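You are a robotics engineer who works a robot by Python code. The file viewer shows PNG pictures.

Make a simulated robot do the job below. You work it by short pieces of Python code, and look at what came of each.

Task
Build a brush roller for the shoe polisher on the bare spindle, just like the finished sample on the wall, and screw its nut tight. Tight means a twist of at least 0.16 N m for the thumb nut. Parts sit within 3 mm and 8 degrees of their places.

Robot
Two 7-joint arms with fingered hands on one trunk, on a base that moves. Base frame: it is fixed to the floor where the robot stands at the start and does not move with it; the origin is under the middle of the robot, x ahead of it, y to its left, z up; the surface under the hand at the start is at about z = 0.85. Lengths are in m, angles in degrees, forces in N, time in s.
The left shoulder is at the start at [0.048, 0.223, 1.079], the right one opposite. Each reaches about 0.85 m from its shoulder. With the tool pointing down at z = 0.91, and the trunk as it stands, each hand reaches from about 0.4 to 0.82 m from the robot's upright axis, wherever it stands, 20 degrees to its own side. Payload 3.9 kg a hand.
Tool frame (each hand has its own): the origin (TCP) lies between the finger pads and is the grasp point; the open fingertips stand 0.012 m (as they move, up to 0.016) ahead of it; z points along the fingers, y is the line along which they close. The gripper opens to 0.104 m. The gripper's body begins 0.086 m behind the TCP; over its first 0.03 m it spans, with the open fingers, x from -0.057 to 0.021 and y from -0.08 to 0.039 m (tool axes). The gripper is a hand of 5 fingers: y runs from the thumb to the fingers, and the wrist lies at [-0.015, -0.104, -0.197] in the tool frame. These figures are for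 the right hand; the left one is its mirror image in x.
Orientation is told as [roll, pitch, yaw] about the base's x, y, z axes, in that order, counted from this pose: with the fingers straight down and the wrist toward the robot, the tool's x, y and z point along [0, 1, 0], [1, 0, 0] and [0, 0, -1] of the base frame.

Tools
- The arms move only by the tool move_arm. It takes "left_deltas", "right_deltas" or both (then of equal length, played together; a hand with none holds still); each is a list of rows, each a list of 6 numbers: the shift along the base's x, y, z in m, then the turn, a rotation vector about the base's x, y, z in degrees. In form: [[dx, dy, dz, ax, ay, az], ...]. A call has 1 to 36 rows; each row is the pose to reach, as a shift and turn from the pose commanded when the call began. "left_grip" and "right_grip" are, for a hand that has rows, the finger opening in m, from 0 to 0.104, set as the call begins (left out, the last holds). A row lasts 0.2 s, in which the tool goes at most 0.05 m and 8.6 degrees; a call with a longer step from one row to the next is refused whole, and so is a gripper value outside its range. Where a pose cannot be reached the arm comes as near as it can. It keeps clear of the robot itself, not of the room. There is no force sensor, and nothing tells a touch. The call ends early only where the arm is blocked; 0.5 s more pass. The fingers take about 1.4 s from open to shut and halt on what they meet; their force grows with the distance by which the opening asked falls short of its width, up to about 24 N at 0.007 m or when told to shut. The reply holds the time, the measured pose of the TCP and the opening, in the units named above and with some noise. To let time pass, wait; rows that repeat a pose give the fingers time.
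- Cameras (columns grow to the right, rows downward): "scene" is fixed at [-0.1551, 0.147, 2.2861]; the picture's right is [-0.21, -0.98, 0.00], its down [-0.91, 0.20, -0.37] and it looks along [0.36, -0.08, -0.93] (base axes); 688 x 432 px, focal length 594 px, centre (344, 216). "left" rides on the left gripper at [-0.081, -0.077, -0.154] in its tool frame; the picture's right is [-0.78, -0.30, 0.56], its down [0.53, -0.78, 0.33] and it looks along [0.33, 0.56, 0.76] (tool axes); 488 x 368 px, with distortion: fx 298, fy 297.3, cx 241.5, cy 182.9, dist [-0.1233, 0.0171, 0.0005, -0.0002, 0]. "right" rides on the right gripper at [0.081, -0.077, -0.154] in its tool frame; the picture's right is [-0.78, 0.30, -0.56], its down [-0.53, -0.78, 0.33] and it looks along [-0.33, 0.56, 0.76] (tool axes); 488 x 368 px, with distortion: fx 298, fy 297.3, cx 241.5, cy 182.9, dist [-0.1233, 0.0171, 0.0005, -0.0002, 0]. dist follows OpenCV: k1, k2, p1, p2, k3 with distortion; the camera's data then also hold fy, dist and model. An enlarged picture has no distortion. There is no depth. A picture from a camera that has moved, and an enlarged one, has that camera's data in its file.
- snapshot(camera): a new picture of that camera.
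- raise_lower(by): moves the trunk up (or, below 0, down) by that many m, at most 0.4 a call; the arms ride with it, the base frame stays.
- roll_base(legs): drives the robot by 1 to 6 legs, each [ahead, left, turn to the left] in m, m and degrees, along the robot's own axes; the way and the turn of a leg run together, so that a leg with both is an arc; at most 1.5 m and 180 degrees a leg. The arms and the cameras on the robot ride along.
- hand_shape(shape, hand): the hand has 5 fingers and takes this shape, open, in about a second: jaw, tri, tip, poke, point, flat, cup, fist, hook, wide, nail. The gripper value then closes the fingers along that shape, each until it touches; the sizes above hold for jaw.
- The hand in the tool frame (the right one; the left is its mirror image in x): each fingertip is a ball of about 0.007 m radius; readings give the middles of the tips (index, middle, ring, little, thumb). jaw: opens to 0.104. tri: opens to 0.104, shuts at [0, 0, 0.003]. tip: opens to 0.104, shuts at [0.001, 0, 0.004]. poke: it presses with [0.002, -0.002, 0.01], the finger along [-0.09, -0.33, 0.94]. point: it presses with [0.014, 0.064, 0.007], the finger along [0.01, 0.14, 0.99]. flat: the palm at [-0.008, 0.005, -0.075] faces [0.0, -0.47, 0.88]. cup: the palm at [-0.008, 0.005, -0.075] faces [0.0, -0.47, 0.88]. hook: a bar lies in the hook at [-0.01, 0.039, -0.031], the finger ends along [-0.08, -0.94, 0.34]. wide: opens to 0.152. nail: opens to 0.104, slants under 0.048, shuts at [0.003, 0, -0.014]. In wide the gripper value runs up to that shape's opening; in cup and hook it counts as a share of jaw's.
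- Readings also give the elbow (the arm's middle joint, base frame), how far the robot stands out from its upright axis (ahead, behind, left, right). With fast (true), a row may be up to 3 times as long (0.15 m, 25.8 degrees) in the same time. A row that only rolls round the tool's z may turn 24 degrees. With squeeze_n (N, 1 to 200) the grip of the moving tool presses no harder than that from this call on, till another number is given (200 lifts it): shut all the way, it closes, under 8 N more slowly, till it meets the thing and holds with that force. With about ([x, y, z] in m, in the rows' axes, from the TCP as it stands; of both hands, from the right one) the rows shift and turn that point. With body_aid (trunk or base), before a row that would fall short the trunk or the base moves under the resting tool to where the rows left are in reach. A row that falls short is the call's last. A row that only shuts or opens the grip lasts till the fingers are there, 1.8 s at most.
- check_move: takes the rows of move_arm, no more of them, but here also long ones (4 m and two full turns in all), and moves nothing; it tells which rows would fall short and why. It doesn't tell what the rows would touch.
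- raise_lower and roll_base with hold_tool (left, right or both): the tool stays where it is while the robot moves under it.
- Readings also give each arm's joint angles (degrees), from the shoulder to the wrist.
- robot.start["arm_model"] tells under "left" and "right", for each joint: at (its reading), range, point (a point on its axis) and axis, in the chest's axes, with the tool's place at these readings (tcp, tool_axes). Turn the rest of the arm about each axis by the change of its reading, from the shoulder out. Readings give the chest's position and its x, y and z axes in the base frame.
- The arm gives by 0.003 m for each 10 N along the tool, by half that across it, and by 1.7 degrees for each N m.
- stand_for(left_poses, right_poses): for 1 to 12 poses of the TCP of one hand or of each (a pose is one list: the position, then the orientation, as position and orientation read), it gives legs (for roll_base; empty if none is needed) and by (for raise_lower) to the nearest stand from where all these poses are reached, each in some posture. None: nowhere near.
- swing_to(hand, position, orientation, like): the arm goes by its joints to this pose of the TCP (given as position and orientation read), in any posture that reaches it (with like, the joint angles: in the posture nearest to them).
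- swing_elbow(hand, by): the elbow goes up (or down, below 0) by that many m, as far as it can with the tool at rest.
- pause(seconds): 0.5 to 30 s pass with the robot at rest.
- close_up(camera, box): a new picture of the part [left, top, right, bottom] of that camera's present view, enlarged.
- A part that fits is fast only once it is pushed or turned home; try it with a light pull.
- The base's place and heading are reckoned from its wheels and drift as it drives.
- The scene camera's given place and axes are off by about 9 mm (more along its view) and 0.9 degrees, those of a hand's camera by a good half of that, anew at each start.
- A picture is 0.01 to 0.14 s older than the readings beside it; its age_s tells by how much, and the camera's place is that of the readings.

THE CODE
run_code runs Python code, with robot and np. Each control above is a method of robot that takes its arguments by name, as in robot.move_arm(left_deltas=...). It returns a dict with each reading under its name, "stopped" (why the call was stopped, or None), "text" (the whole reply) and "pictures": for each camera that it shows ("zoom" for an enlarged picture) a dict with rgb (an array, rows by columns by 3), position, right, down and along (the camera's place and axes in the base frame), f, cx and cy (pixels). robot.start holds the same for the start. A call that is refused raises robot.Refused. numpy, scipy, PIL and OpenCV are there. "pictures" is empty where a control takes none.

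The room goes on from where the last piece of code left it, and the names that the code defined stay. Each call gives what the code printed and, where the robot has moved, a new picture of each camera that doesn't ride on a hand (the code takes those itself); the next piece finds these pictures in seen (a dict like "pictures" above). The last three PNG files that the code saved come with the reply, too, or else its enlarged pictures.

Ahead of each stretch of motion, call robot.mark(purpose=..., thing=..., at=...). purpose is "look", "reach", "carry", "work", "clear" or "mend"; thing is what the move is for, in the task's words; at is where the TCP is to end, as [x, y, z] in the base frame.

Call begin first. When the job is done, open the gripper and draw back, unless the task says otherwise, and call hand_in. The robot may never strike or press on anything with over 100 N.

Request:
begin()

```text
The code runs in /workdir/runs/start0.
clock: 0.0
left_position: [0.5973, 0.0911, 0.9789]
left_orientation: [0.0, 0.1, 0.0]
left_opening: 0.1035
left_shape: jaw
left_fingertips: [[-0.0059, 0.0576, 0.0027], [0.0116, 0.0591, 0.0041], [0.0282, 0.0601, -0.0003], [0.0435, 0.0569, -0.0189], [-0.0005, -0.0589, 0.0021]]
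left_joint angles: [73.0, 8.9, -31.6, 91.6, 23.0, -110.9, 34.0]
left_elbow: [0.3515, 0.2644, 0.9586]
right_position: [0.4567, -0.3746, 1.2197]
right_orientation: [0.1, 0.2, 0.1]
right_opening: 0.1038
right_shape: jaw
right_fingertips: [[0.0062, 0.0577, 0.0022], [-0.0116, 0.059, 0.0035], [-0.0283, 0.0591, 0.0001], [-0.0424, 0.057, -0.0192], [-0.0005, -0.0586, 0.0017]]
right_joint angles: [121.9, 57.5, -54.9, 87.2, -98.6, 113.9, -154.2]
right_elbow: [0.2168, -0.4933, 1.1694]
trunk travel left (down, up): [-0.2, 0.191]
robot x, y, heading: [-0.0022, 0.0003, -0.1]
stands out: [0.673, 0.414, 0.331, 0.566]
chest position: [0.0104, -0.001, 1.0826]
chest axes: [[0.9911, 0.0002, -0.1332], [0.0, 1.0, 0.0015], [0.1332, -0.0015, 0.9911]]
at 0 s; pictures: scene
```

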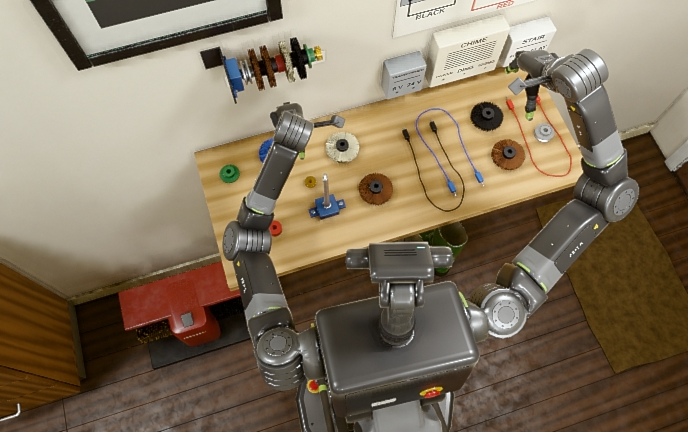

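```python
from PIL import Image
import cv2, json
print({k:(v if k not in('pictures','text') else None) for k,v in robot.start.items()})
def save(p,name):
    Image.fromarray(np.asarray(p['rgb']).astype(np.uint8)).save(name)
def meta(p): return {k:v for k,v in p.items() if k!='rgb'}
r=robot.close_up(camera='scene',box=[190,20,340,115]); z1=r['pictures']['zoom']; print(meta(z1), z1['rgb'].shape); save(z1,'a.png')
r=robot.close_up(camera='scene',box=[200,120,410,250]); z2=r['pictures']['zoom']; save(z2,'b.png')
r=robot.close_up(camera='scene',box=[440,80,590,190]); z3=r['pictures']['zoom']; save(z3,'c.png')
```

```text
{'stopped': None, 'text': None, 'clock': 0.0, 'left_position': [0.5973, 0.0911, 0.9789], 'left_orientation': [0.0, 0.1, 0.0], 'left_opening': 0.1035, 'left_shape': 'jaw', 'left_fingertips': [[-0.0059, 0.0576, 0.0027], [0.0116, 0.0591, 0.0041], [0.0282, 0.0601, -0.0003], [0.0435, 0.0569, -0.0189], [-0.0005, -0.0589, 0.0021]], 'left_joint angles': [73.0, 8.9, -31.6, 91.6, 23.0, -110.9, 34.0], 'left_elbow': [0.3515, 0.2644, 0.9586], 'right_position': [0.4567, -0.3746, 1.2197], 'right_orientation': [0.1, 0.2, 0.1], 'right_opening': 0.1038, 'right_shape': 'jaw', 'right_fingertips': [[0.0062, 0.0577, 0.0022], [-0.0116, 0.059, 0.0035], [-0.0283, 0.0591, 0.0001], [-0.0424, 0.057, -0.0192], [-0.0005, -0.0586, 0.0017]], 'right_joint angles': [121.9, 57.5, -54.9, 87.2, -98.6, 113.9, -154.2], 'right_elbow': [0.2168, -0.4933, 1.1694], 'trunk travel left (down, up)': [-0.2, 0.191], 'robot x, y, heading': [-0.0022, 0.0003, -0.1], 'stands out': [0.673, 0.414, 0.331, 0.566], 'chest position': [0.0104, -0.001, 1.0826], 'chest axes': [[0.9911, 0.0002, -0.1332], [0.0, 1.0, 0.0015], [0.1332, -0.0015, 0.9911]], 'pictures': None, 'arm_model': {'left': {'at': [73.01, 8.88, -31.61,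 91.55, 23.02, -110.95, 34.0], 'range': [[-66.0, 170.0], [-23.0, 147.0], [-147.0, 147.0], [2.0, 144.0], [-164.0, 164.0], [-115.0, 115.0], [-172.0, 172.0]], 'point': [[0.0378, 0.1551, 0.0002], [0.0378, 0.2246, 0.0001], [0.1308, 0.2398, -0.0281], [0.3541, 0.2647, -0.0781], [0.4021, 0.2171, -0.006], [0.4635, 0.11, 0.1584], [0.5022, 0.1099, 0.1193]], 'axis': [[-0.0002, -1.0, 0.0015], [0.2903, 0.0013, 0.9569], [-0.9455, -0.1538, 0.287], [-0.0265, -0.8422, -0.5385], [-0.2988, 0.5207, -0.7997], [-0.3974, -0.8298, -0.3918], [-0.7035, 0.0012, 0.7107]], 'slides': [False, False, False, False, False, False, False], 'tcp': [0.5935, 0.0947, -0.023], 'tool_axes': [[-0.0001, 1.0, -0.0019], [0.991, 0.0004, 0.1341], [0.1341, -0.0018, -0.991]]}, 'right': {'at': [121.94, 57.51, -54.87, 87.25, -98.65, 113.85, -154.18], 'range': [[-66.0, 170.0], [-23.0, 147.0], [-147.0, 147.0], [2.0, 144.0], [-164.0, 164.0], [-115.0, 115.0], [-172.0, 172.0]], 'point': [[0.0378, -0.152, 0.0006], [0.0377, -0.2215, 0.0007], [0.0825, -0.3043, 0.0289], [0.1924, -0.4889, 0.1116], [0.2304, -0.4675, 0.2003], [0.2923, -0.3853, 0.3783], [0.331, -0.3854, 0.3392]], 'axis': [[-0.0002, -1.0, 0.0015], [0.5307, -0.0013, -0.8476], [0.4551, -0.8432, 0.2862], [-0.8455, -0.3082, 0.4361], [0.301, 0.3995, 0.8659], [-0.309, 0.8999, -0.3077], [0.7034, -0.0016, -0.7108]], 'slides': [False, False, False, False, False, False, False], 'tcp': [0.4222, -0.3707, 0.1968], 'tool_axes': [[0.0007, 1.0, -0.0016], [0.991, -0.0005, 0.134], [0.134, -0.0016, -0.991]]}}}
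{'position': array([-0.1551,  0.147 ,  2.2861]), 'right': array([-0.212 , -0.9773,  0.    ]), 'down': array([-0.9084,  0.1971, -0.3687]), 'along': array([ 0.3604, -0.0782, -0.9295]), 'f': 2698.7, 'cx': 703.2, 'cy': 891.3, 'age_s': 0.106} (432, 688, 3)
at 0 s; pictures: a.png, b.png, c.png
```

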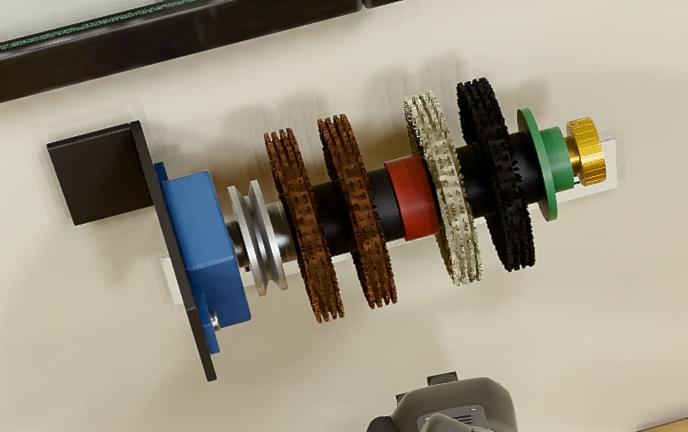

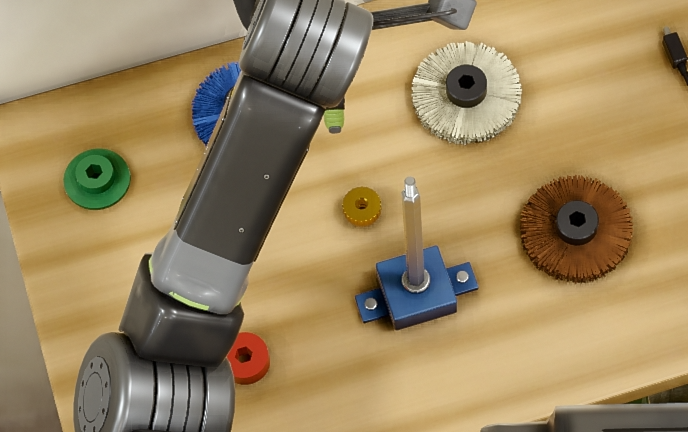

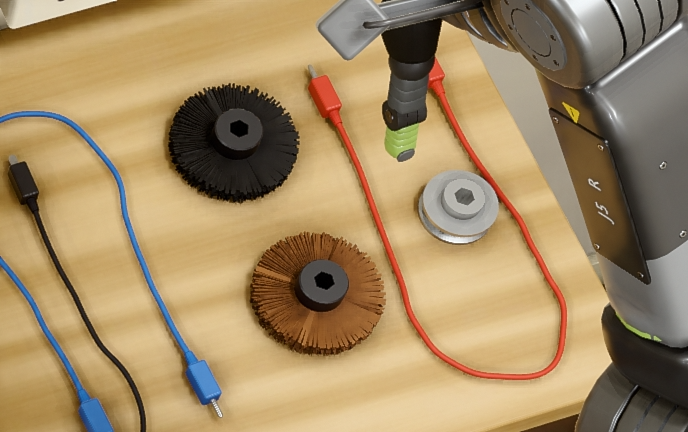

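```python
def zoom(box,name,cam='scene'):
    p=robot.close_up(camera=cam,box=box)['pictures']['zoom']; save(p,name); return p
zs1=zoom([215,30,295,105],'a.png'); zs2=zoom([265,25,335,90],'b.png'); zsp=zoom([295,168,360,225],'c.png')
print(meta(zs1),zs1['rgb'].shape)
```

```text
{'position': array([-0.1551,  0.147 ,  2.2861]), 'right': array([-0.212 , -0.9773,  0.    ]), 'down': array([-0.9084,  0.1971, -0.3687]), 'along': array([ 0.3604, -0.0782, -0.9295]), 'f': 3418.3, 'cx': 856.6, 'cy': 1071.4, 'age_s': 0.106} (432, 688, 3)
at 0 s; pictures: a.png, b.png, c.png
```

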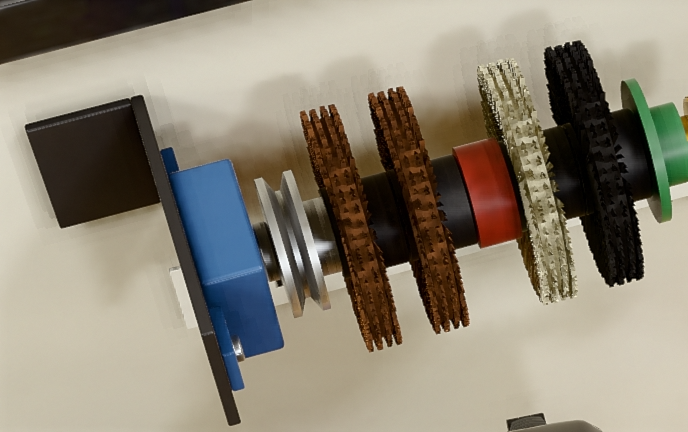

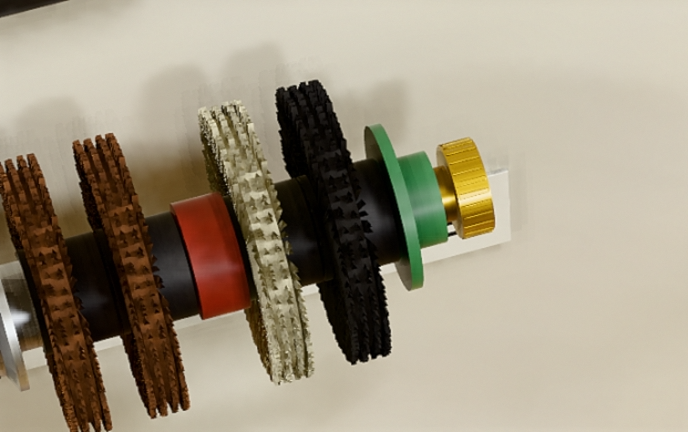

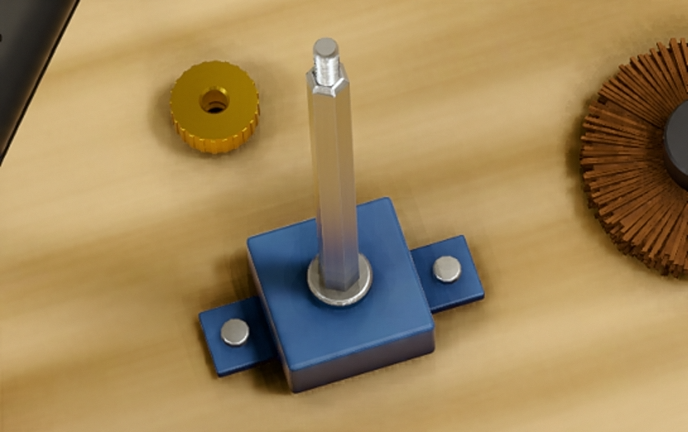

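```python
L0=robot.snapshot(camera='left')['pictures']['left']; save(L0,'a.png')
R0=robot.snapshot(camera='right')['pictures']['right']; save(R0,'b.png')
S0=robot.snapshot(camera='scene')['pictures']['scene']
print(meta(L0)); print(meta(R0)); print(meta(S0))
```

```text
{'position': array([0.5195, 0.0104, 1.1326]), 'right': array([-0.2962, -0.7745, -0.5589]), 'down': array([-0.7761,  0.5363, -0.332 ]), 'along': array([ 0.5568,  0.3355, -0.7599]), 'f': 298.0, 'cx': 241.5, 'cy': 182.9, 'fy': 297.3, 'dist': array([-0.1233,  0.0171,  0.0005, -0.0002,  0.    ]), 'model': 'radial', 'age_s': 0.037}
{'position': array([ 0.3791, -0.2924,  1.3733]), 'right': array([ 0.2962, -0.7771,  0.5554]), 'down': array([-0.7775, -0.5339, -0.3324]), 'along': array([ 0.5548, -0.3334, -0.7623]), 'f': 298.0, 'cx': 241.5, 'cy': 182.9, 'fy': 297.3, 'dist': array([-0.1233,  0.0171,  0.0005, -0.0002,  0.    ]), 'model': 'radial', 'age_s': 0.028}
{'position': array([-0.1551,  0.147 ,  2.2861]), 'right': array([-0.212 , -0.9773,  0.    ]), 'down': array([-0.9084,  0.1971, -0.3687]), 'along': array([ 0.3604, -0.0782, -0.9295]), 'f': 593.5, 'cx': 344.0, 'cy': 216.0, 'age_s': 0.106}
at 0 s; pictures: a.png, b.png
```

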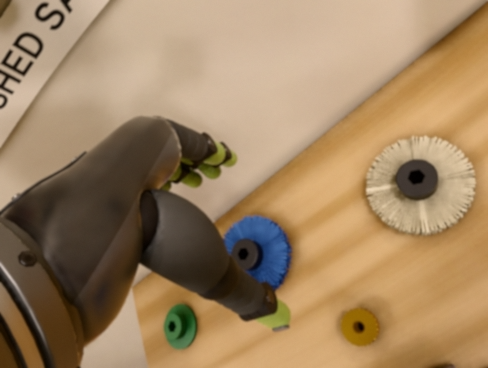

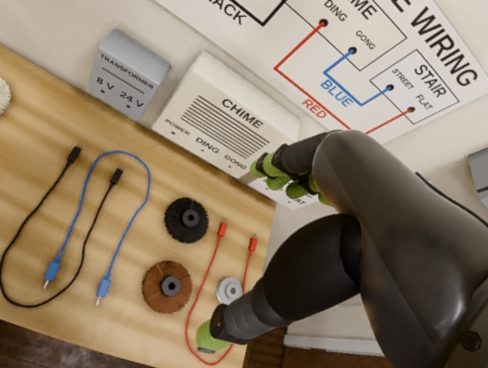

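```python
from scipy.spatial.transform import Rotation as Rot
from scipy.optimize import least_squares
def camR(p): return np.array([p['right'],p['down'],p['along']],float)
def Kof(p): return np.array([[p['f'],0,p['cx']],[0,p.get('fy',p['f']),p['cy']],[0,0,1.]])
def ray(p,uv):
    uv=np.array(uv,float).reshape(-1,1,2)
    d=p.get('dist',None)
    n=cv2.undistortPointsIter(uv,Kof(p),np.array(d,float) if d is not None else np.zeros(5),None,None,(3,100,1e-9)).reshape(-1,2)
    v=np.c_[n,np.ones(len(n))]@camR(p)
    return v/np.linalg.norm(v,axis=1,keepdims=True)
def bp(p,uv,z):
    v=ray(p,uv); o=np.array(p['position']); t=(z-o[2])/v[:,2]
    return np.squeeze(o+v*t[:,None])
def proj(p,X):
    X=np.array(X,float).reshape(-1,3); c=(X-p['position'])@camR(p).T
    x=c[:,0]/c[:,2]; y=c[:,1]/c[:,2]
    d=p.get('dist',None)
    if d is not None:
        k1,k2,p1,p2,k3=d; r2=x*x+y*y; s=1+k1*r2+k2*r2**2+k3*r2**3
        x,y=x*s+2*p1*x*y+p2*(r2+2*x*x), y*s+p1*(r2+2*y*y)+2*p2*x*y
    return np.squeeze(np.c_[p['f']*x+p['cx'],p.get('fy',p['f'])*y+p['cy']])
def tri(obs):
    A=np.zeros((3,3));b=np.zeros(3)
    for p,uv in obs:
        v=ray(p,uv)[0]; M=np.eye(3)-np.outer(v,v); A+=M; b+=M@np.array(p['position'])
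    X=np.linalg.solve(A,b)
    return X,[round(float(np.linalg.norm(np.cross(X-p['position'],ray(p,uv)[0]))),4) for p,uv in obs]
np.set_printoptions(precision=4,suppress=True,linewidth=160)
px={'green':(229,172),'white':(342,146),'brown1':(376,187),'brown2':(508,152),'black':(487,114),'pulley':(544,131),'red':(275,228),'nut':(310,182),'spin':(326,190)}
Z={}
for k,(u,v) in px.items():
    Z[k]=robot.close_up(camera='scene',box=[u-57,v-36,u+57,v+36])['pictures']['zoom']
    print(k,Z[k]['f'],bp(S0,(u,v),0.87))
def crop(p,c,h,s):
    im=np.asarray(p['rgb']).astype(np.uint8); x0=int(c[0]-h);y0=int(c[1]-h)
    im=cv2.copyMakeBorder(im,400,400,400,400,cv2.BORDER_CONSTANT)
    return cv2.resize(im[y0+400:y0+400+2*h,x0+400:x0+400+2*h],None,fx=s,fy=s,interpolation=cv2.INTER_CUBIC)
ks=list(px)
ims=[crop(Z[k],(344,216),120,2) for k in ks]
Image.fromarray(np.vstack([np.hstack(ims[0:2]),np.hstack(ims[2:4])])).save('a.png')
Image.fromarray(np.vstack([np.hstack(ims[4:6]),np.hstack(ims[6:8])])).save('b.png')
Image.fromarray(crop(Z['spin'],(344,216),150,3)).save('c.png')
```

```text
green 3560.7 [0.5808 0.2986 0.87  ]
white 3560.7 [ 0.5933 -0.0099  0.87  ]
brown1 3560.7 [ 0.456  -0.0713  0.87  ]
brown2 3560.7 [ 0.4812 -0.4411  0.87  ]
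black 3560.7 [ 0.6059 -0.4212  0.87  ]
pulley 3560.7 [ 0.5218 -0.5569  0.87  ]
red 3560.7 [0.3991 0.2066 0.87  ]
nut 3560.7 [0.5068 0.0948 0.87  ]
spin 3560.7 [0.4754 0.0583 0.87  ]
at 0 s; pictures: a.png, b.png, c.png
```

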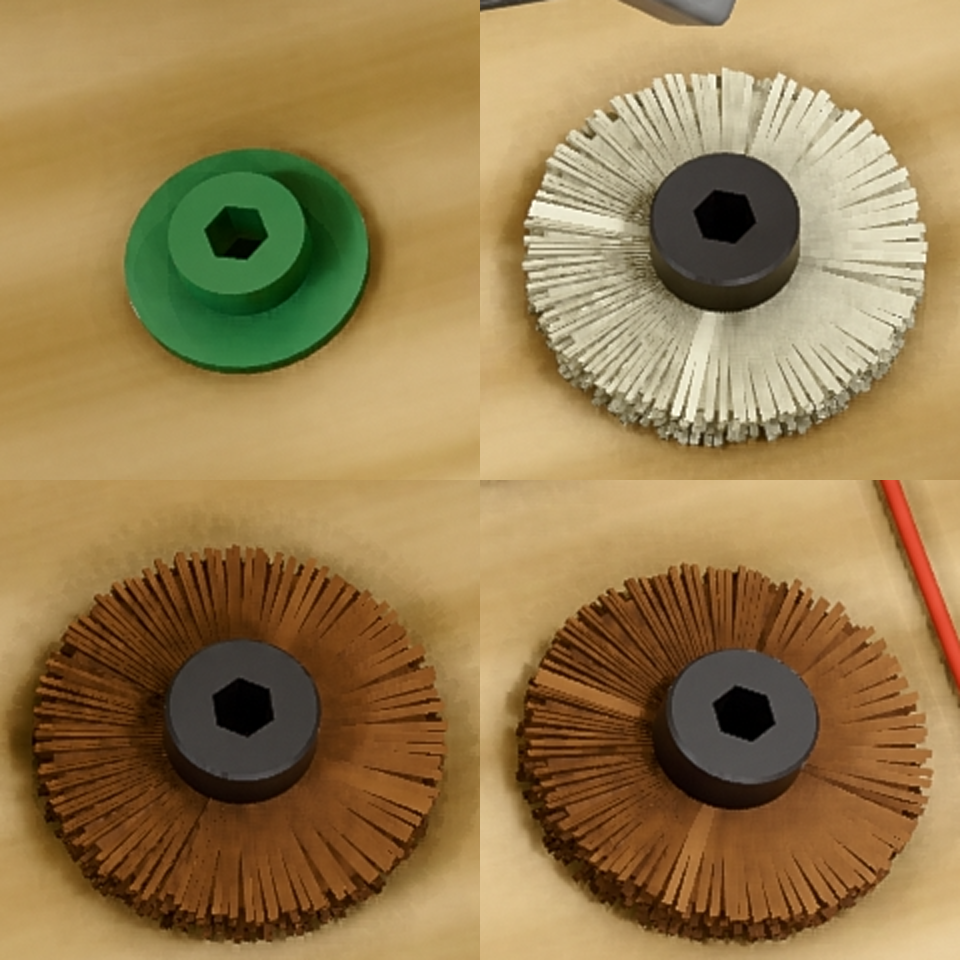

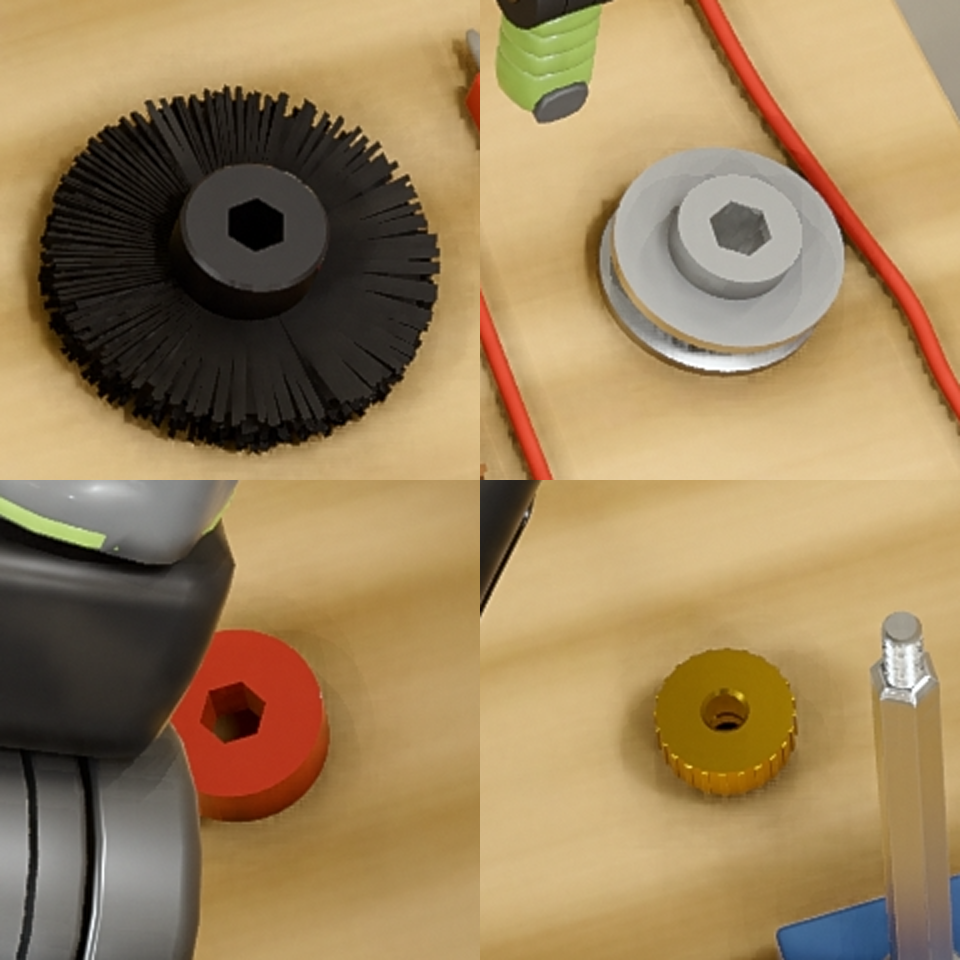

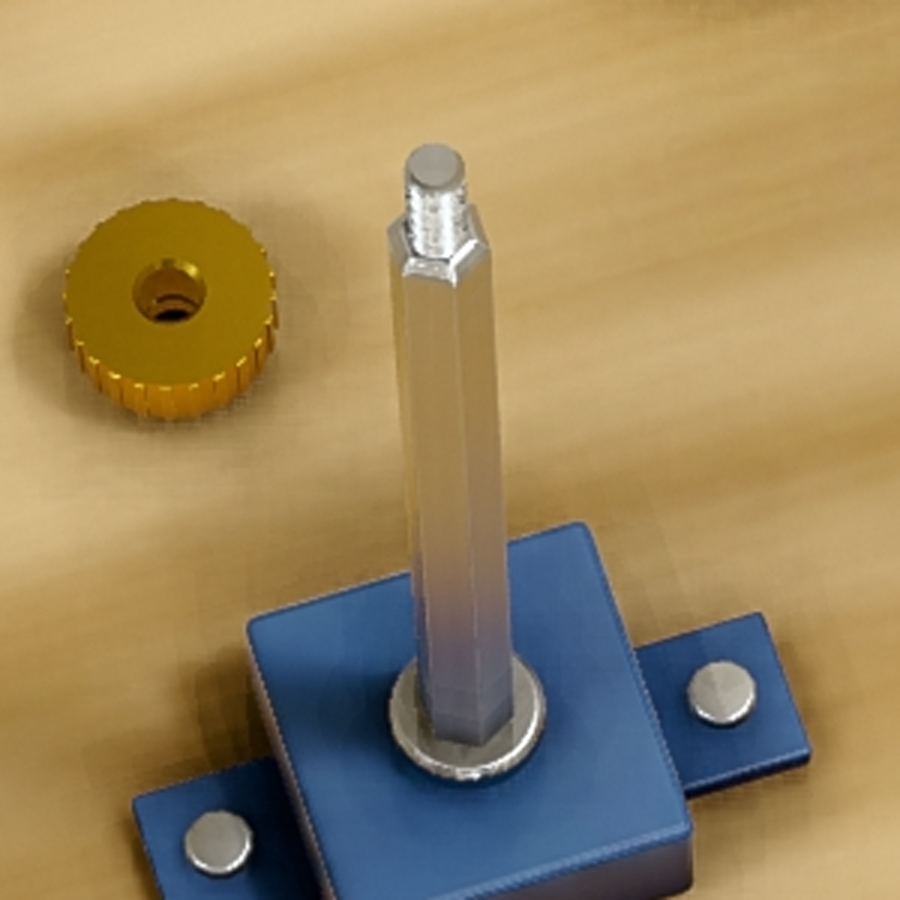

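```python
def zc(cam,c,w=None):
    if cam=='scene': hw,hh=57,36
    else: hw,hh=41,31
    if w: hh=hh*w/hw; hw=w
    W,H=(688,432) if cam=='scene' else (488,368)
    u=min(max(c[0],hw),W-hw); v=min(max(c[1],hh),H-hh)
    p=robot.close_up(camera=cam,box=[int(round(u-hw)),int(round(v-hh)),int(round(u+hw)),int(round(v+hh))])['pictures']['zoom']
    p['cam']=cam
    return p
for k in Z: Z[k]['cam']='scene'
S0['cam']='scene';L0['cam']='left';R0['cam']='right'
ZL={k:zc('left',c) for k,c in {'white':(417,178),'blue':(244,254),'green':(176,326),'nut':(360,327)}.items()}
ZR={k:zc('right',c) for k,c in {'black':(190,218),'brown2':(170,286),'pulley':(231,289)}.items()}
for k,p in list(ZL.items())+list(ZR.items()): print(k,p['rgb'].shape,{a:b for a,b in meta(p).items()})
def sheet(ims,n,name):
    ims=[np.asarray(i['rgb'] if isinstance(i,dict) else i).astype(np.uint8) for i in ims]
    h=max(i.shape[0] for i in ims); w=max(i.shape[1] for i in ims)
    ims=[cv2.copyMakeBorder(i,0,h-i.shape[0],0,w-i.shape[1],cv2.BORDER_CONSTANT) for i in ims]
    while len(ims)%n: ims.append(np.zeros_like(ims[0]))
    Image.fromarray(np.vstack([np.hstack(ims[i:i+n]) for i in range(0,len(ims),n)])).save(name)
sheet(list(ZL.values()),2,'a.png'); sheet(list(ZR.values()),2,'b.png')
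```

```text
white (372, 488, 3) {'position': array([0.5195, 0.0104, 1.1326]), 'right': array([-0.2962, -0.7745, -0.5589]), 'down': array([-0.7761,  0.5363, -0.332 ]), 'along': array([ 0.5568,  0.3355, -0.7599]), 'f': 1529.1, 'cx': -708.4, 'cy': 214.0, 'age_s': 0.037, 'cam': 'left'}
blue (372, 488, 3) {'position': array([0.5195, 0.0104, 1.1326]), 'right': array([-0.2962, -0.7745, -0.5589]), 'down': array([-0.7761,  0.5363, -0.332 ]), 'along': array([ 0.5568,  0.3355, -0.7599]), 'f': 1739.9, 'cx': 228.9, 'cy': -235.2, 'age_s': 0.037, 'cam': 'left'}
green (372, 488, 3) {'position': array([0.5195, 0.0104, 1.1326]), 'right': array([-0.2962, -0.7745, -0.5589]), 'down': array([-0.7761,  0.5363, -0.332 ]), 'along': array([ 0.5568,  0.3355, -0.7599]), 'f': 1560.6, 'cx': 605.9, 'cy': -599.3, 'age_s': 0.037, 'cam': 'left'}
nut (372, 488, 3) {'position': array([0.5195, 0.0104, 1.1326]), 'right': array([-0.2962, -0.7745, -0.5589]), 'down': array([-0.7761,  0.5363, -0.332 ]), 'along': array([ 0.5568,  0.3355, -0.7599]), 'f': 1485.1, 'cx': -387.8, 'cy': -580.3, 'age_s': 0.037, 'cam': 'left'}
black (372, 488, 3) {'position': array([ 0.3791, -0.2924,  1.3733]), 'right': array([ 0.2962, -0.7771,  0.5554]), 'down': array([-0.7775, -0.5339, -0.3324]), 'along': array([ 0.5548, -0.3334, -0.7623]), 'f': 1737.9, 'cx': 549.0, 'cy': -22.3, 'age_s': 0.028, 'cam': 'right'}
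brown2 (372, 488, 3) {'position': array([ 0.3791, -0.2924,  1.3733]), 'right': array([ 0.2962, -0.7771,  0.5554]), 'down': array([-0.7775, -0.5339, -0.3324]), 'along': array([ 0.5548, -0.3334, -0.7623]), 'f': 1641.9, 'cx': 652.5, 'cy': -401.3, 'age_s': 0.028, 'cam': 'right'}
pulley (372, 488, 3) {'position': array([ 0.3791, -0.2924,  1.3733]), 'right': array([ 0.2962, -0.7771,  0.5554]), 'down': array([-0.7775, -0.5339, -0.3324]), 'along': array([ 0.5548, -0.3334, -0.7623]), 'f': 1687.1, 'cx': 305.3, 'cy': -429.7, 'age_s': 0.028, 'cam': 'right'}
at 0 s; pictures: a.png, b.png
```

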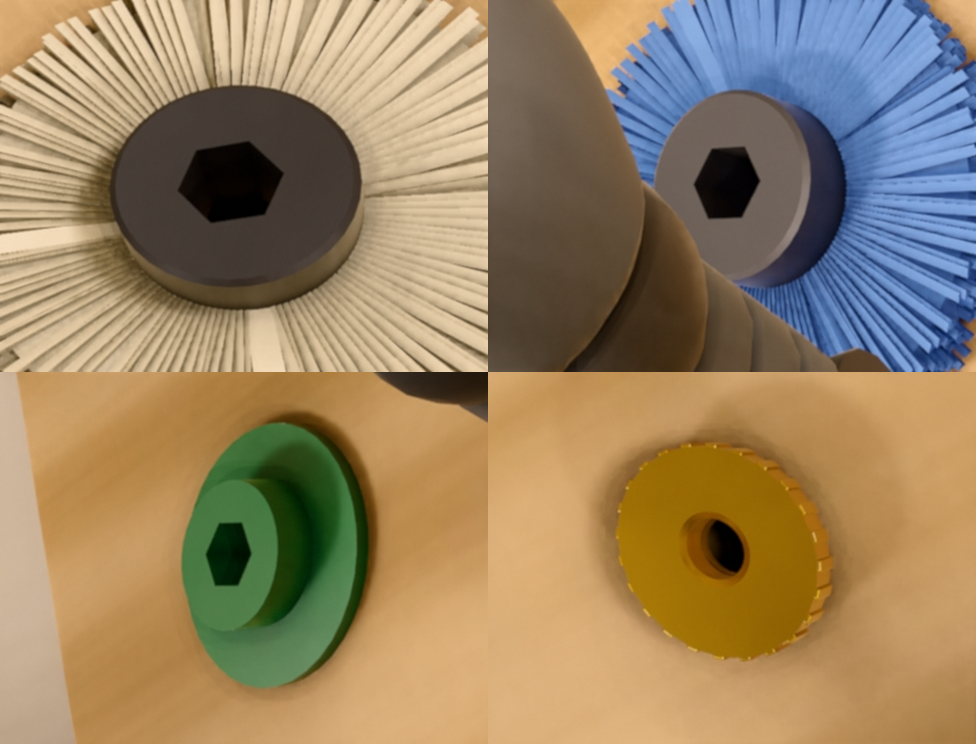

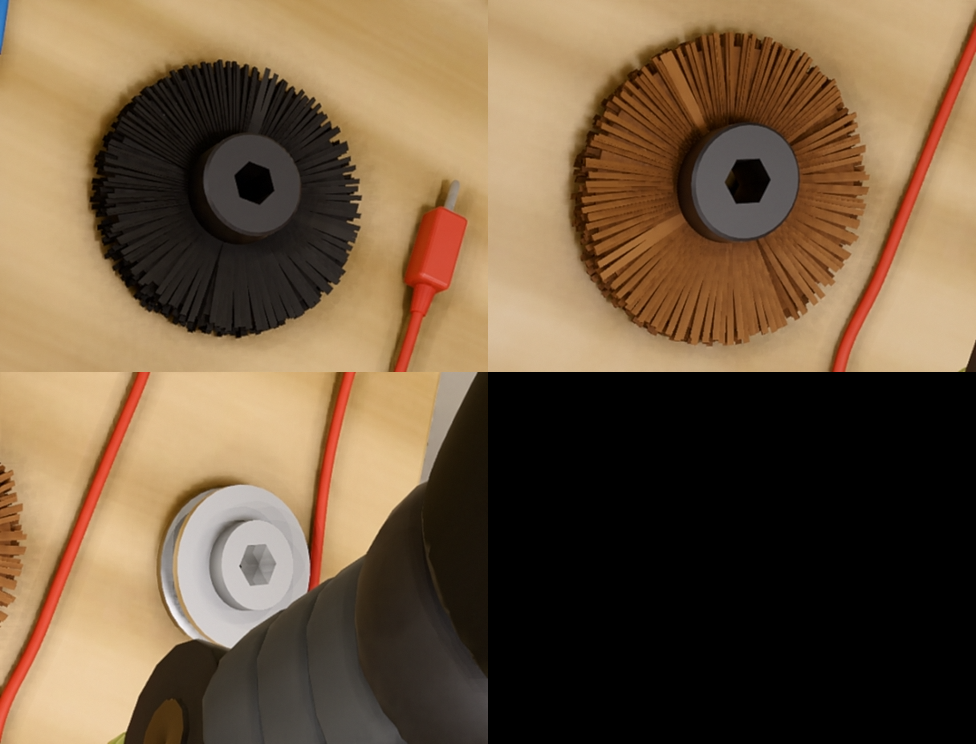

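```python
from scipy.ndimage import map_coordinates, gaussian_filter
def hexpts(c,ang,af):
    a=np.radians(ang+60*np.arange(6)); r=af/np.sqrt(3)
    return np.c_[c[0]+r*np.cos(a),c[1]+r*np.sin(a),np.full(6,c[2])]
def gray(p,s=0.8):
    im=np.asarray(p['rgb']).astype(float)
    return gaussian_filter(im.max(2)*0.5+im.mean(2)*0.5,s)
def samp(g,uv): return map_coordinates(g,[uv[...,1]-0.5,uv[...,0]-0.5],order=1,mode='nearest')
def edge_samples(P,n=7):
    t=np.linspace(0.15,0.85,n)[:,None]; pts=[];nr=[];idx=[]
    c=P.mean(0)
    for i in range(6):
        a,b=P[i],P[(i+1)%6]; d=(b-a)/np.linalg.norm(b-a); nn=np.array([d[1],-d[0]])
        if nn@((a+b)/2-c)<0: nn=-nn
        pts.append(a+(b-a)*t); nr.append(np.tile(nn,(n,1))); idx+= [i]*n
    return np.vstack(pts),np.vstack(nr),np.array(idx)
def fithex(p,uv,z,af=0.0125,search=6,ang0=None,fixaf=False,sides=None):
    g=gray(p); best=None
    c0=bp(p,uv,z); size=np.ptp(proj(p,hexpts(c0,0,af)),axis=0).mean()
    st=max(1,size/40)
    for ang in (np.arange(0,60,3) if ang0 is None else ang0+np.arange(-9,10,3)):
        pts,nr,idx=edge_samples(proj(p,hexpts(c0,ang,af)))
        m=np.ones(len(idx),bool) if sides is None else np.isin(idx,sides)
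        for du in np.arange(-search,search+1)*st:
            for dv in np.arange(-search,search+1)*st:
                q=pts+[du,dv]; s=np.sqrt(np.clip(samp(g,q+nr*1.5*st)-samp(g,q-nr*1.5*st),0,None))[m].mean()
                if best is None or s>best[0]: best=(s,ang,du,dv)
    c=bp(p,np.array(uv)+best[2:],z); x=np.array([c[0],c[1],best[1],af])
    for it,w in enumerate([3*st,2*st,2*st]):
        pts,nr,idx=edge_samples(proj(p,hexpts([x[0],x[1],z],x[2],x[3])),11)
        s=np.arange(-w,w+.01,0.2); q=pts[:,None]+nr[:,None]*s[None,:,None]
        d=samp(g,q+nr[:,None]*0.7)-samp(g,q-nr[:,None]*0.7)
        e=pts+nr*s[d.argmax(1)][:,None]; ok=d.max(1)>0.25*np.median(d.max(1))
        if sides is not None: ok&=np.isin(idx,sides)
        def res(y):
            P=proj(p,hexpts([y[0],y[1],z],y[2],af if fixaf else y[3])); a=P[idx]; b=P[(idx+1)%6]; dd=(b-a)/np.linalg.norm(b-a,axis=1,keepdims=True)
            return ((e-a)[:,0]*dd[:,1]-(e-a)[:,1]*dd[:,0])[ok]
        o=least_squares(res,x,loss='soft_l1',f_scale=0.4,x_scale=[1e-3,1e-3,5,1e-3]); x=o.x
        if fixaf: x[3]=af
    P=proj(p,hexpts([x[0],x[1],z],x[2],x[3]))
    return dict(c=np.array([x[0],x[1],z]),ang=x[2]%60,af=x[3],P=P,uv=proj(p,[x[0],x[1],z]),rms=np.sqrt(np.mean(o.fun**2)),p=p)
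def drawon(p,polys,c=None,h=80,s=3,col=(0,255,255)):
    if c is None: c=np.mean(polys[0],0)
    im=crop(p,c,h,s).copy(); o=np.array([int(c[0]-h),int(c[1]-h)])
    for P in polys:
        P=np.array(P).reshape(-1,2); Q=((P-o)*s-0.5)
        if len(P)==1: cv2.circle(im,tuple(int(round(a)) for a in Q[0]),2,(255,0,255),-1)
        else: cv2.polylines(im,[np.round(Q*16).astype(np.int32)],True,col,1,cv2.LINE_AA,4)
    return im
def s2z(u,v): return (344-120+(u%480)/2,216-120+(v%480)/2)
init={'green':s2z(235,233),'white':s2z(725,216),'brown1':s2z(244,707),'brown2':s2z(745,713),'black':s2z(256,224),'pulley':s2z(739,228),'red':s2z(233,712)}
HS={k:fithex(Z[k],uv,0.875) for k,uv in init.items()}
HL={k:fithex(ZL[k],uv,0.875) for k,uv in {'white':(231,181),'blue':(238,182),'green':(228,181)}.items()}
HR={k:fithex(ZR[k],uv,0.875) for k,uv in {'black':(254,183),'brown2':(259,181),'pulley':(257,192)}.items()}
ims=[]
for n,H in (('S',HS),('L',HL),('R',HR)):
    for k,h in H.items():
        print(n,k,h['c'],round(h['ang'],1),round(h['af']*1e3,2),round(h['rms'],2)); ims.append(drawon(h['p'],[h['P']],h=40 if n!='L' else 60,s=3 if n!='L' else 2))
sheet(ims,5,'a.png')
for k in ['white','green']: print(k,tri([(Z[k],HS[k]['uv']),(ZL[k],HL[k]['uv'])]))
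for k in HR: print(k,tri([(Z[k],HS[k]['uv']),(ZR[k],HR[k]['uv'])]))
```

```text
S green [0.58   0.2986 0.875 ] 11.0 12.35 0.15
S white [ 0.596  -0.0116  0.875 ] 6.3 12.45 0.14
S brown1 [ 0.4565 -0.0719  0.875 ] 54.6 12.43 0.13
S brown2 [ 0.4792 -0.4447  0.875 ] 56.8 12.37 0.13
S black [ 0.6061 -0.4239  0.875 ] 41.6 12.45 0.16
S pulley [ 0.5211 -0.5598  0.875 ] 57.8 12.35 0.17
S red [0.399  0.2076 0.875 ] 35.6 12.34 0.17
L white [ 0.6115 -0.0251  0.875 ] 6.2 12.21 0.15
L blue [0.6322 0.151  0.875 ] 5.5 12.12 0.15
L green [0.5976 0.2681 0.875 ] 11.5 11.66 0.14
R black [ 0.6087 -0.4397  0.875 ] 39.8 12.48 0.13
R brown2 [ 0.4815 -0.4581  0.875 ] 55.6 12.44 0.16
R pulley [ 0.5228 -0.5738  0.875 ] 56.6 12.43 0.14
white (array([ 0.6341, -0.0268,  0.8073]), [0.0076, 0.0076])
green (array([0.605 , 0.3038, 0.8364]), [0.0043, 0.0043])
black (array([ 0.663 , -0.4707,  0.7639]), [0.0035, 0.0035])
brown2 (array([ 0.4874, -0.4593,  0.8544]), [0.0058, 0.0058])
pulley (array([ 0.5144, -0.5558,  0.8957]), [0.0058, 0.0058])
at 0 s; pictures: a.png
```

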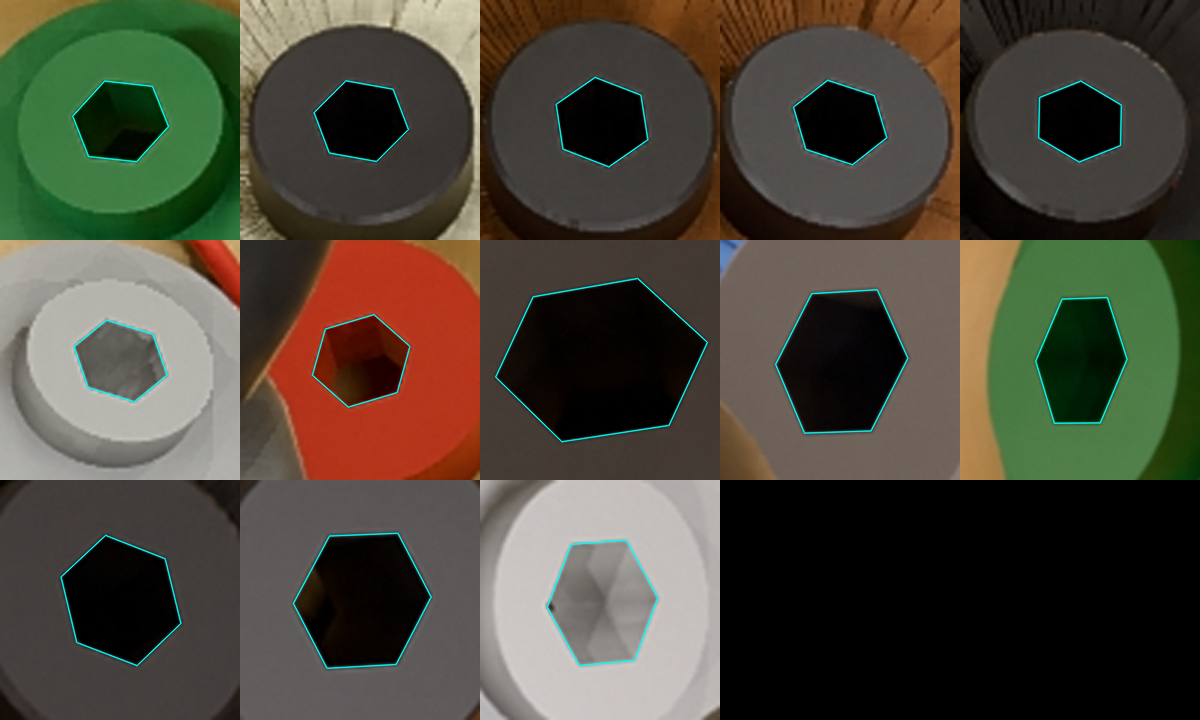

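```python
def c2z(u,v): return (344-150+u/3,216-150+v/3)
p=Z['spin']
col=bp(p,c2z(467,711),0.88); print('collar',col)
for nm,uv in (('tip',c2z(435,165)),('hextop',c2z(438,238))):
    v=ray(p,uv)[0]; o=p['position']; t=((col-o)[:2]@v[:2])/(v[:2]@v[:2]); print(nm,o+t*v)
# base corners
for uv in [(248,622),(585,522),(692,825),(133,800),(762,612),(811,752)]: print(bp(p,c2z(*uv),0.875))
a=robot.close_up(camera='scene',box=[316,170,336,186])['pictures']['zoom']; a['cam']='scene'
b=robot.close_up(camera='scene',box=[316,195,338,212])['pictures']['zoom']; b['cam']='scene'
print(a['f'],b['f'])
ZT,ZB=a,b
sheet([a,b],1,'a.png')
zs3=zoom([228,45,288,90],'b.png'); zs4=zoom([275,35,335,80],'c.png')
print(meta(zs3),meta(zs4))
```

```text
collar [0.4304 0.0648 0.88  ]
tip [0.4303 0.0641 1.0593]
hextop [0.4304 0.0643 1.0377]
[0.4528 0.0924 0.875 ]
[0.4579 0.0419 0.875 ]
[0.4085 0.0367 0.875 ]
[0.4291 0.1139 0.875 ]
[0.4386 0.0199 0.875 ]
[0.4159 0.0177 0.875 ]
9495.3 9495.3
{'position': array([-0.1551,  0.147 ,  2.2861]), 'right': array([-0.212 , -0.9773,  0.    ]), 'down': array([-0.9084,  0.1971, -0.3687]), 'along': array([ 0.3604, -0.0782, -0.9295]), 'f': 5697.2, 'cx': 1169.6, 'cy': 1641.6, 'age_s': 0.106} {'position': array([-0.1551,  0.147 ,  2.2861]), 'right': array([-0.212 , -0.9773,  0.    ]), 'down': array([-0.9084,  0.1971, -0.3687]), 'along': array([ 0.3604, -0.0782, -0.9295]), 'f': 5697.2, 'cx': 718.4, 'cy': 1737.6, 'age_s': 0.106}
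at 0 s; pictures: a.png, b.png, c.png
```

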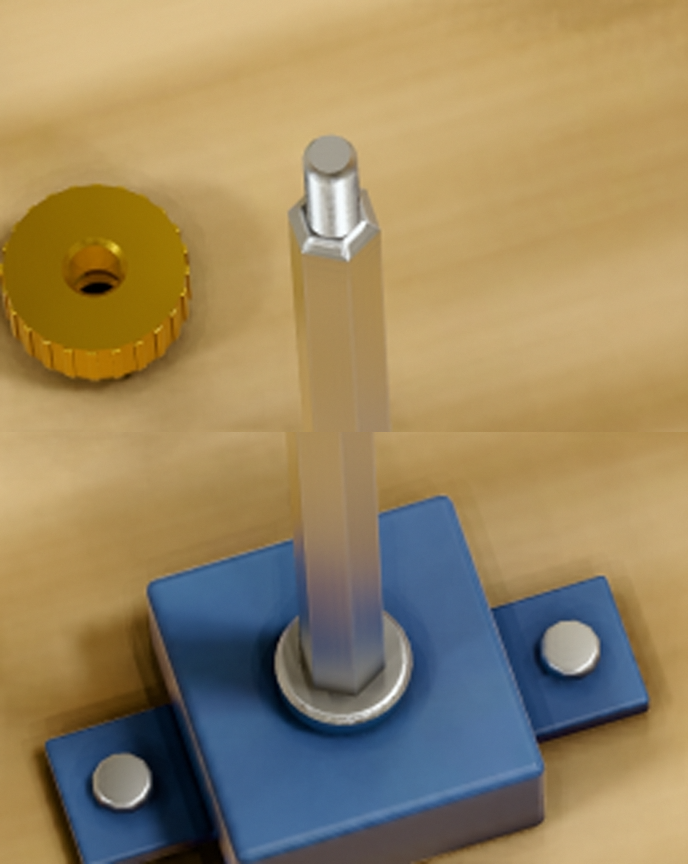

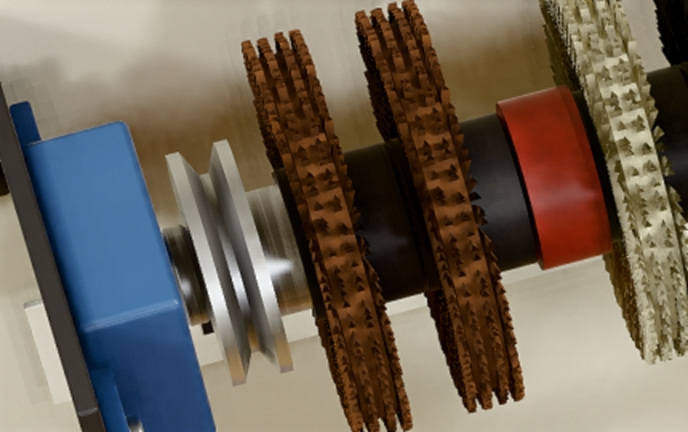

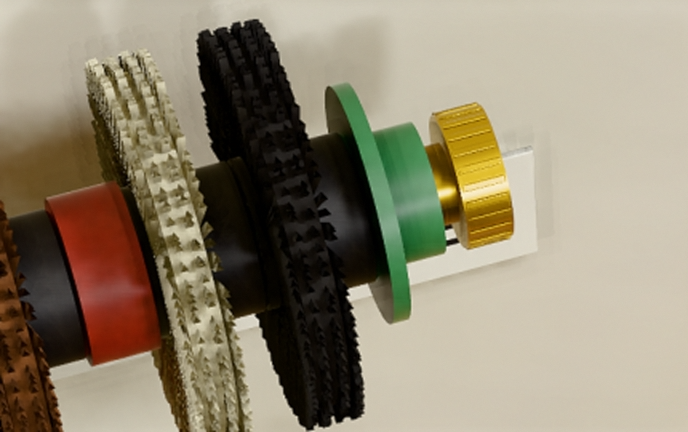

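```python
Rb=np.array([[0,1,0],[1,0,0],[0,0,-1.]]).T
def Rof(o): return Rot.from_euler('xyz',o,degrees=True).as_matrix()@Rb
def oof(R): return Rot.from_matrix(R@Rb.T).as_euler('xyz',degrees=True)
rs=[robot.snapshot(camera='right') for i in range(8)]
print(rs[0].keys())
for r in rs: print(r.get('right_position'),r.get('right_orientation'),r['pictures']['right']['position'],r['pictures']['right']['along'],r['pictures']['right']['age_s'])
cmd={h:[np.array(robot.start[h+'_position']),Rof([0,0,0])] for h in('left','right')}
def rows_to(h,poses):
    p0,R0_=cmd[h]
    return [list(map(float,np.r_[np.array(p)-p0,np.degrees(Rot.from_matrix(R@R0_.T).as_rotvec())])) for p,R in poses]
def chk(h,lst):
    r=robot.check_move(**{h+'_deltas':rows_to(h,[(p,Rof(o)) for p,o in lst])}); return r['text']
print(chk('right',[([0.52,-0.572,0.97],[0,0,10]),([0.52,-0.572,0.87],[0,0,10]),([0.5,-0.4,1.1],[0,0,30]),([0.44,0.055,1.11],[0,0,79]),([0.44,0.055,0.99],[0,0,79])]))
print(chk('left',[([0.55,0.2,1.05],[0,0,-25]),([0.42,0.28,1.08],[0,0,-55]),([0.41,0.2,0.865],[0,0,-55]),([0.41,0.2,1.1],[0,0,-55]),([0.44,0.055,1.11],[0,0,-85]),([0.44,0.055,0.99],[0,0,-85])]))
```

```text
dict_keys(['stopped', 'text', 'taken', 'pictures'])
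None None [ 0.3791 -0.2924  1.3733] [ 0.5548 -0.3334 -0.7623] 0.028
None None [ 0.3791 -0.2924  1.3733] [ 0.5548 -0.3334 -0.7623] 0.028
None None [ 0.3791 -0.2924  1.3733] [ 0.5548 -0.3334 -0.7623] 0.028
None None [ 0.3791 -0.2924  1.3733] [ 0.5548 -0.3334 -0.7623] 0.028
None None [ 0.3791 -0.2924  1.3733] [ 0.5548 -0.3334 -0.7623] 0.028
None None [ 0.3791 -0.2924  1.3733] [ 0.5548 -0.3334 -0.7623] 0.028
None None [ 0.3791 -0.2924  1.3733] [ 0.5548 -0.3334 -0.7623] 0.028
None None [ 0.3791 -0.2924  1.3733] [ 0.5548 -0.3334 -0.7623] 0.028
right hand would fall short: row 1, 2, 3, 4, 5 (row 1: joint 7 at its end (1 is at the shoulder); short by 0.16 m and 5.0 degrees; another posture of the arm reaches the last pose; with body_aid the robot looks for a place from which the rows are in reach)
right fingertips at the last pose, as now bent (base frame): [[0.445, 0.115, 0.988], [0.461, 0.112, 0.987], [0.478, 0.109, 0.991], [0.492, 0.104, 1.01], [0.428, -0.001, 0.989]]
every row is in reach
left fingertips at the last pose, as now bent (base frame): [[0.438, -0.002, 0.989], [0.455, -0.001, 0.988], [0.472, -0.001, 0.992], [0.487, 0.004, 1.011], [0.434, 0.115, 0.99]]
at 0 s; pictures: scene
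```

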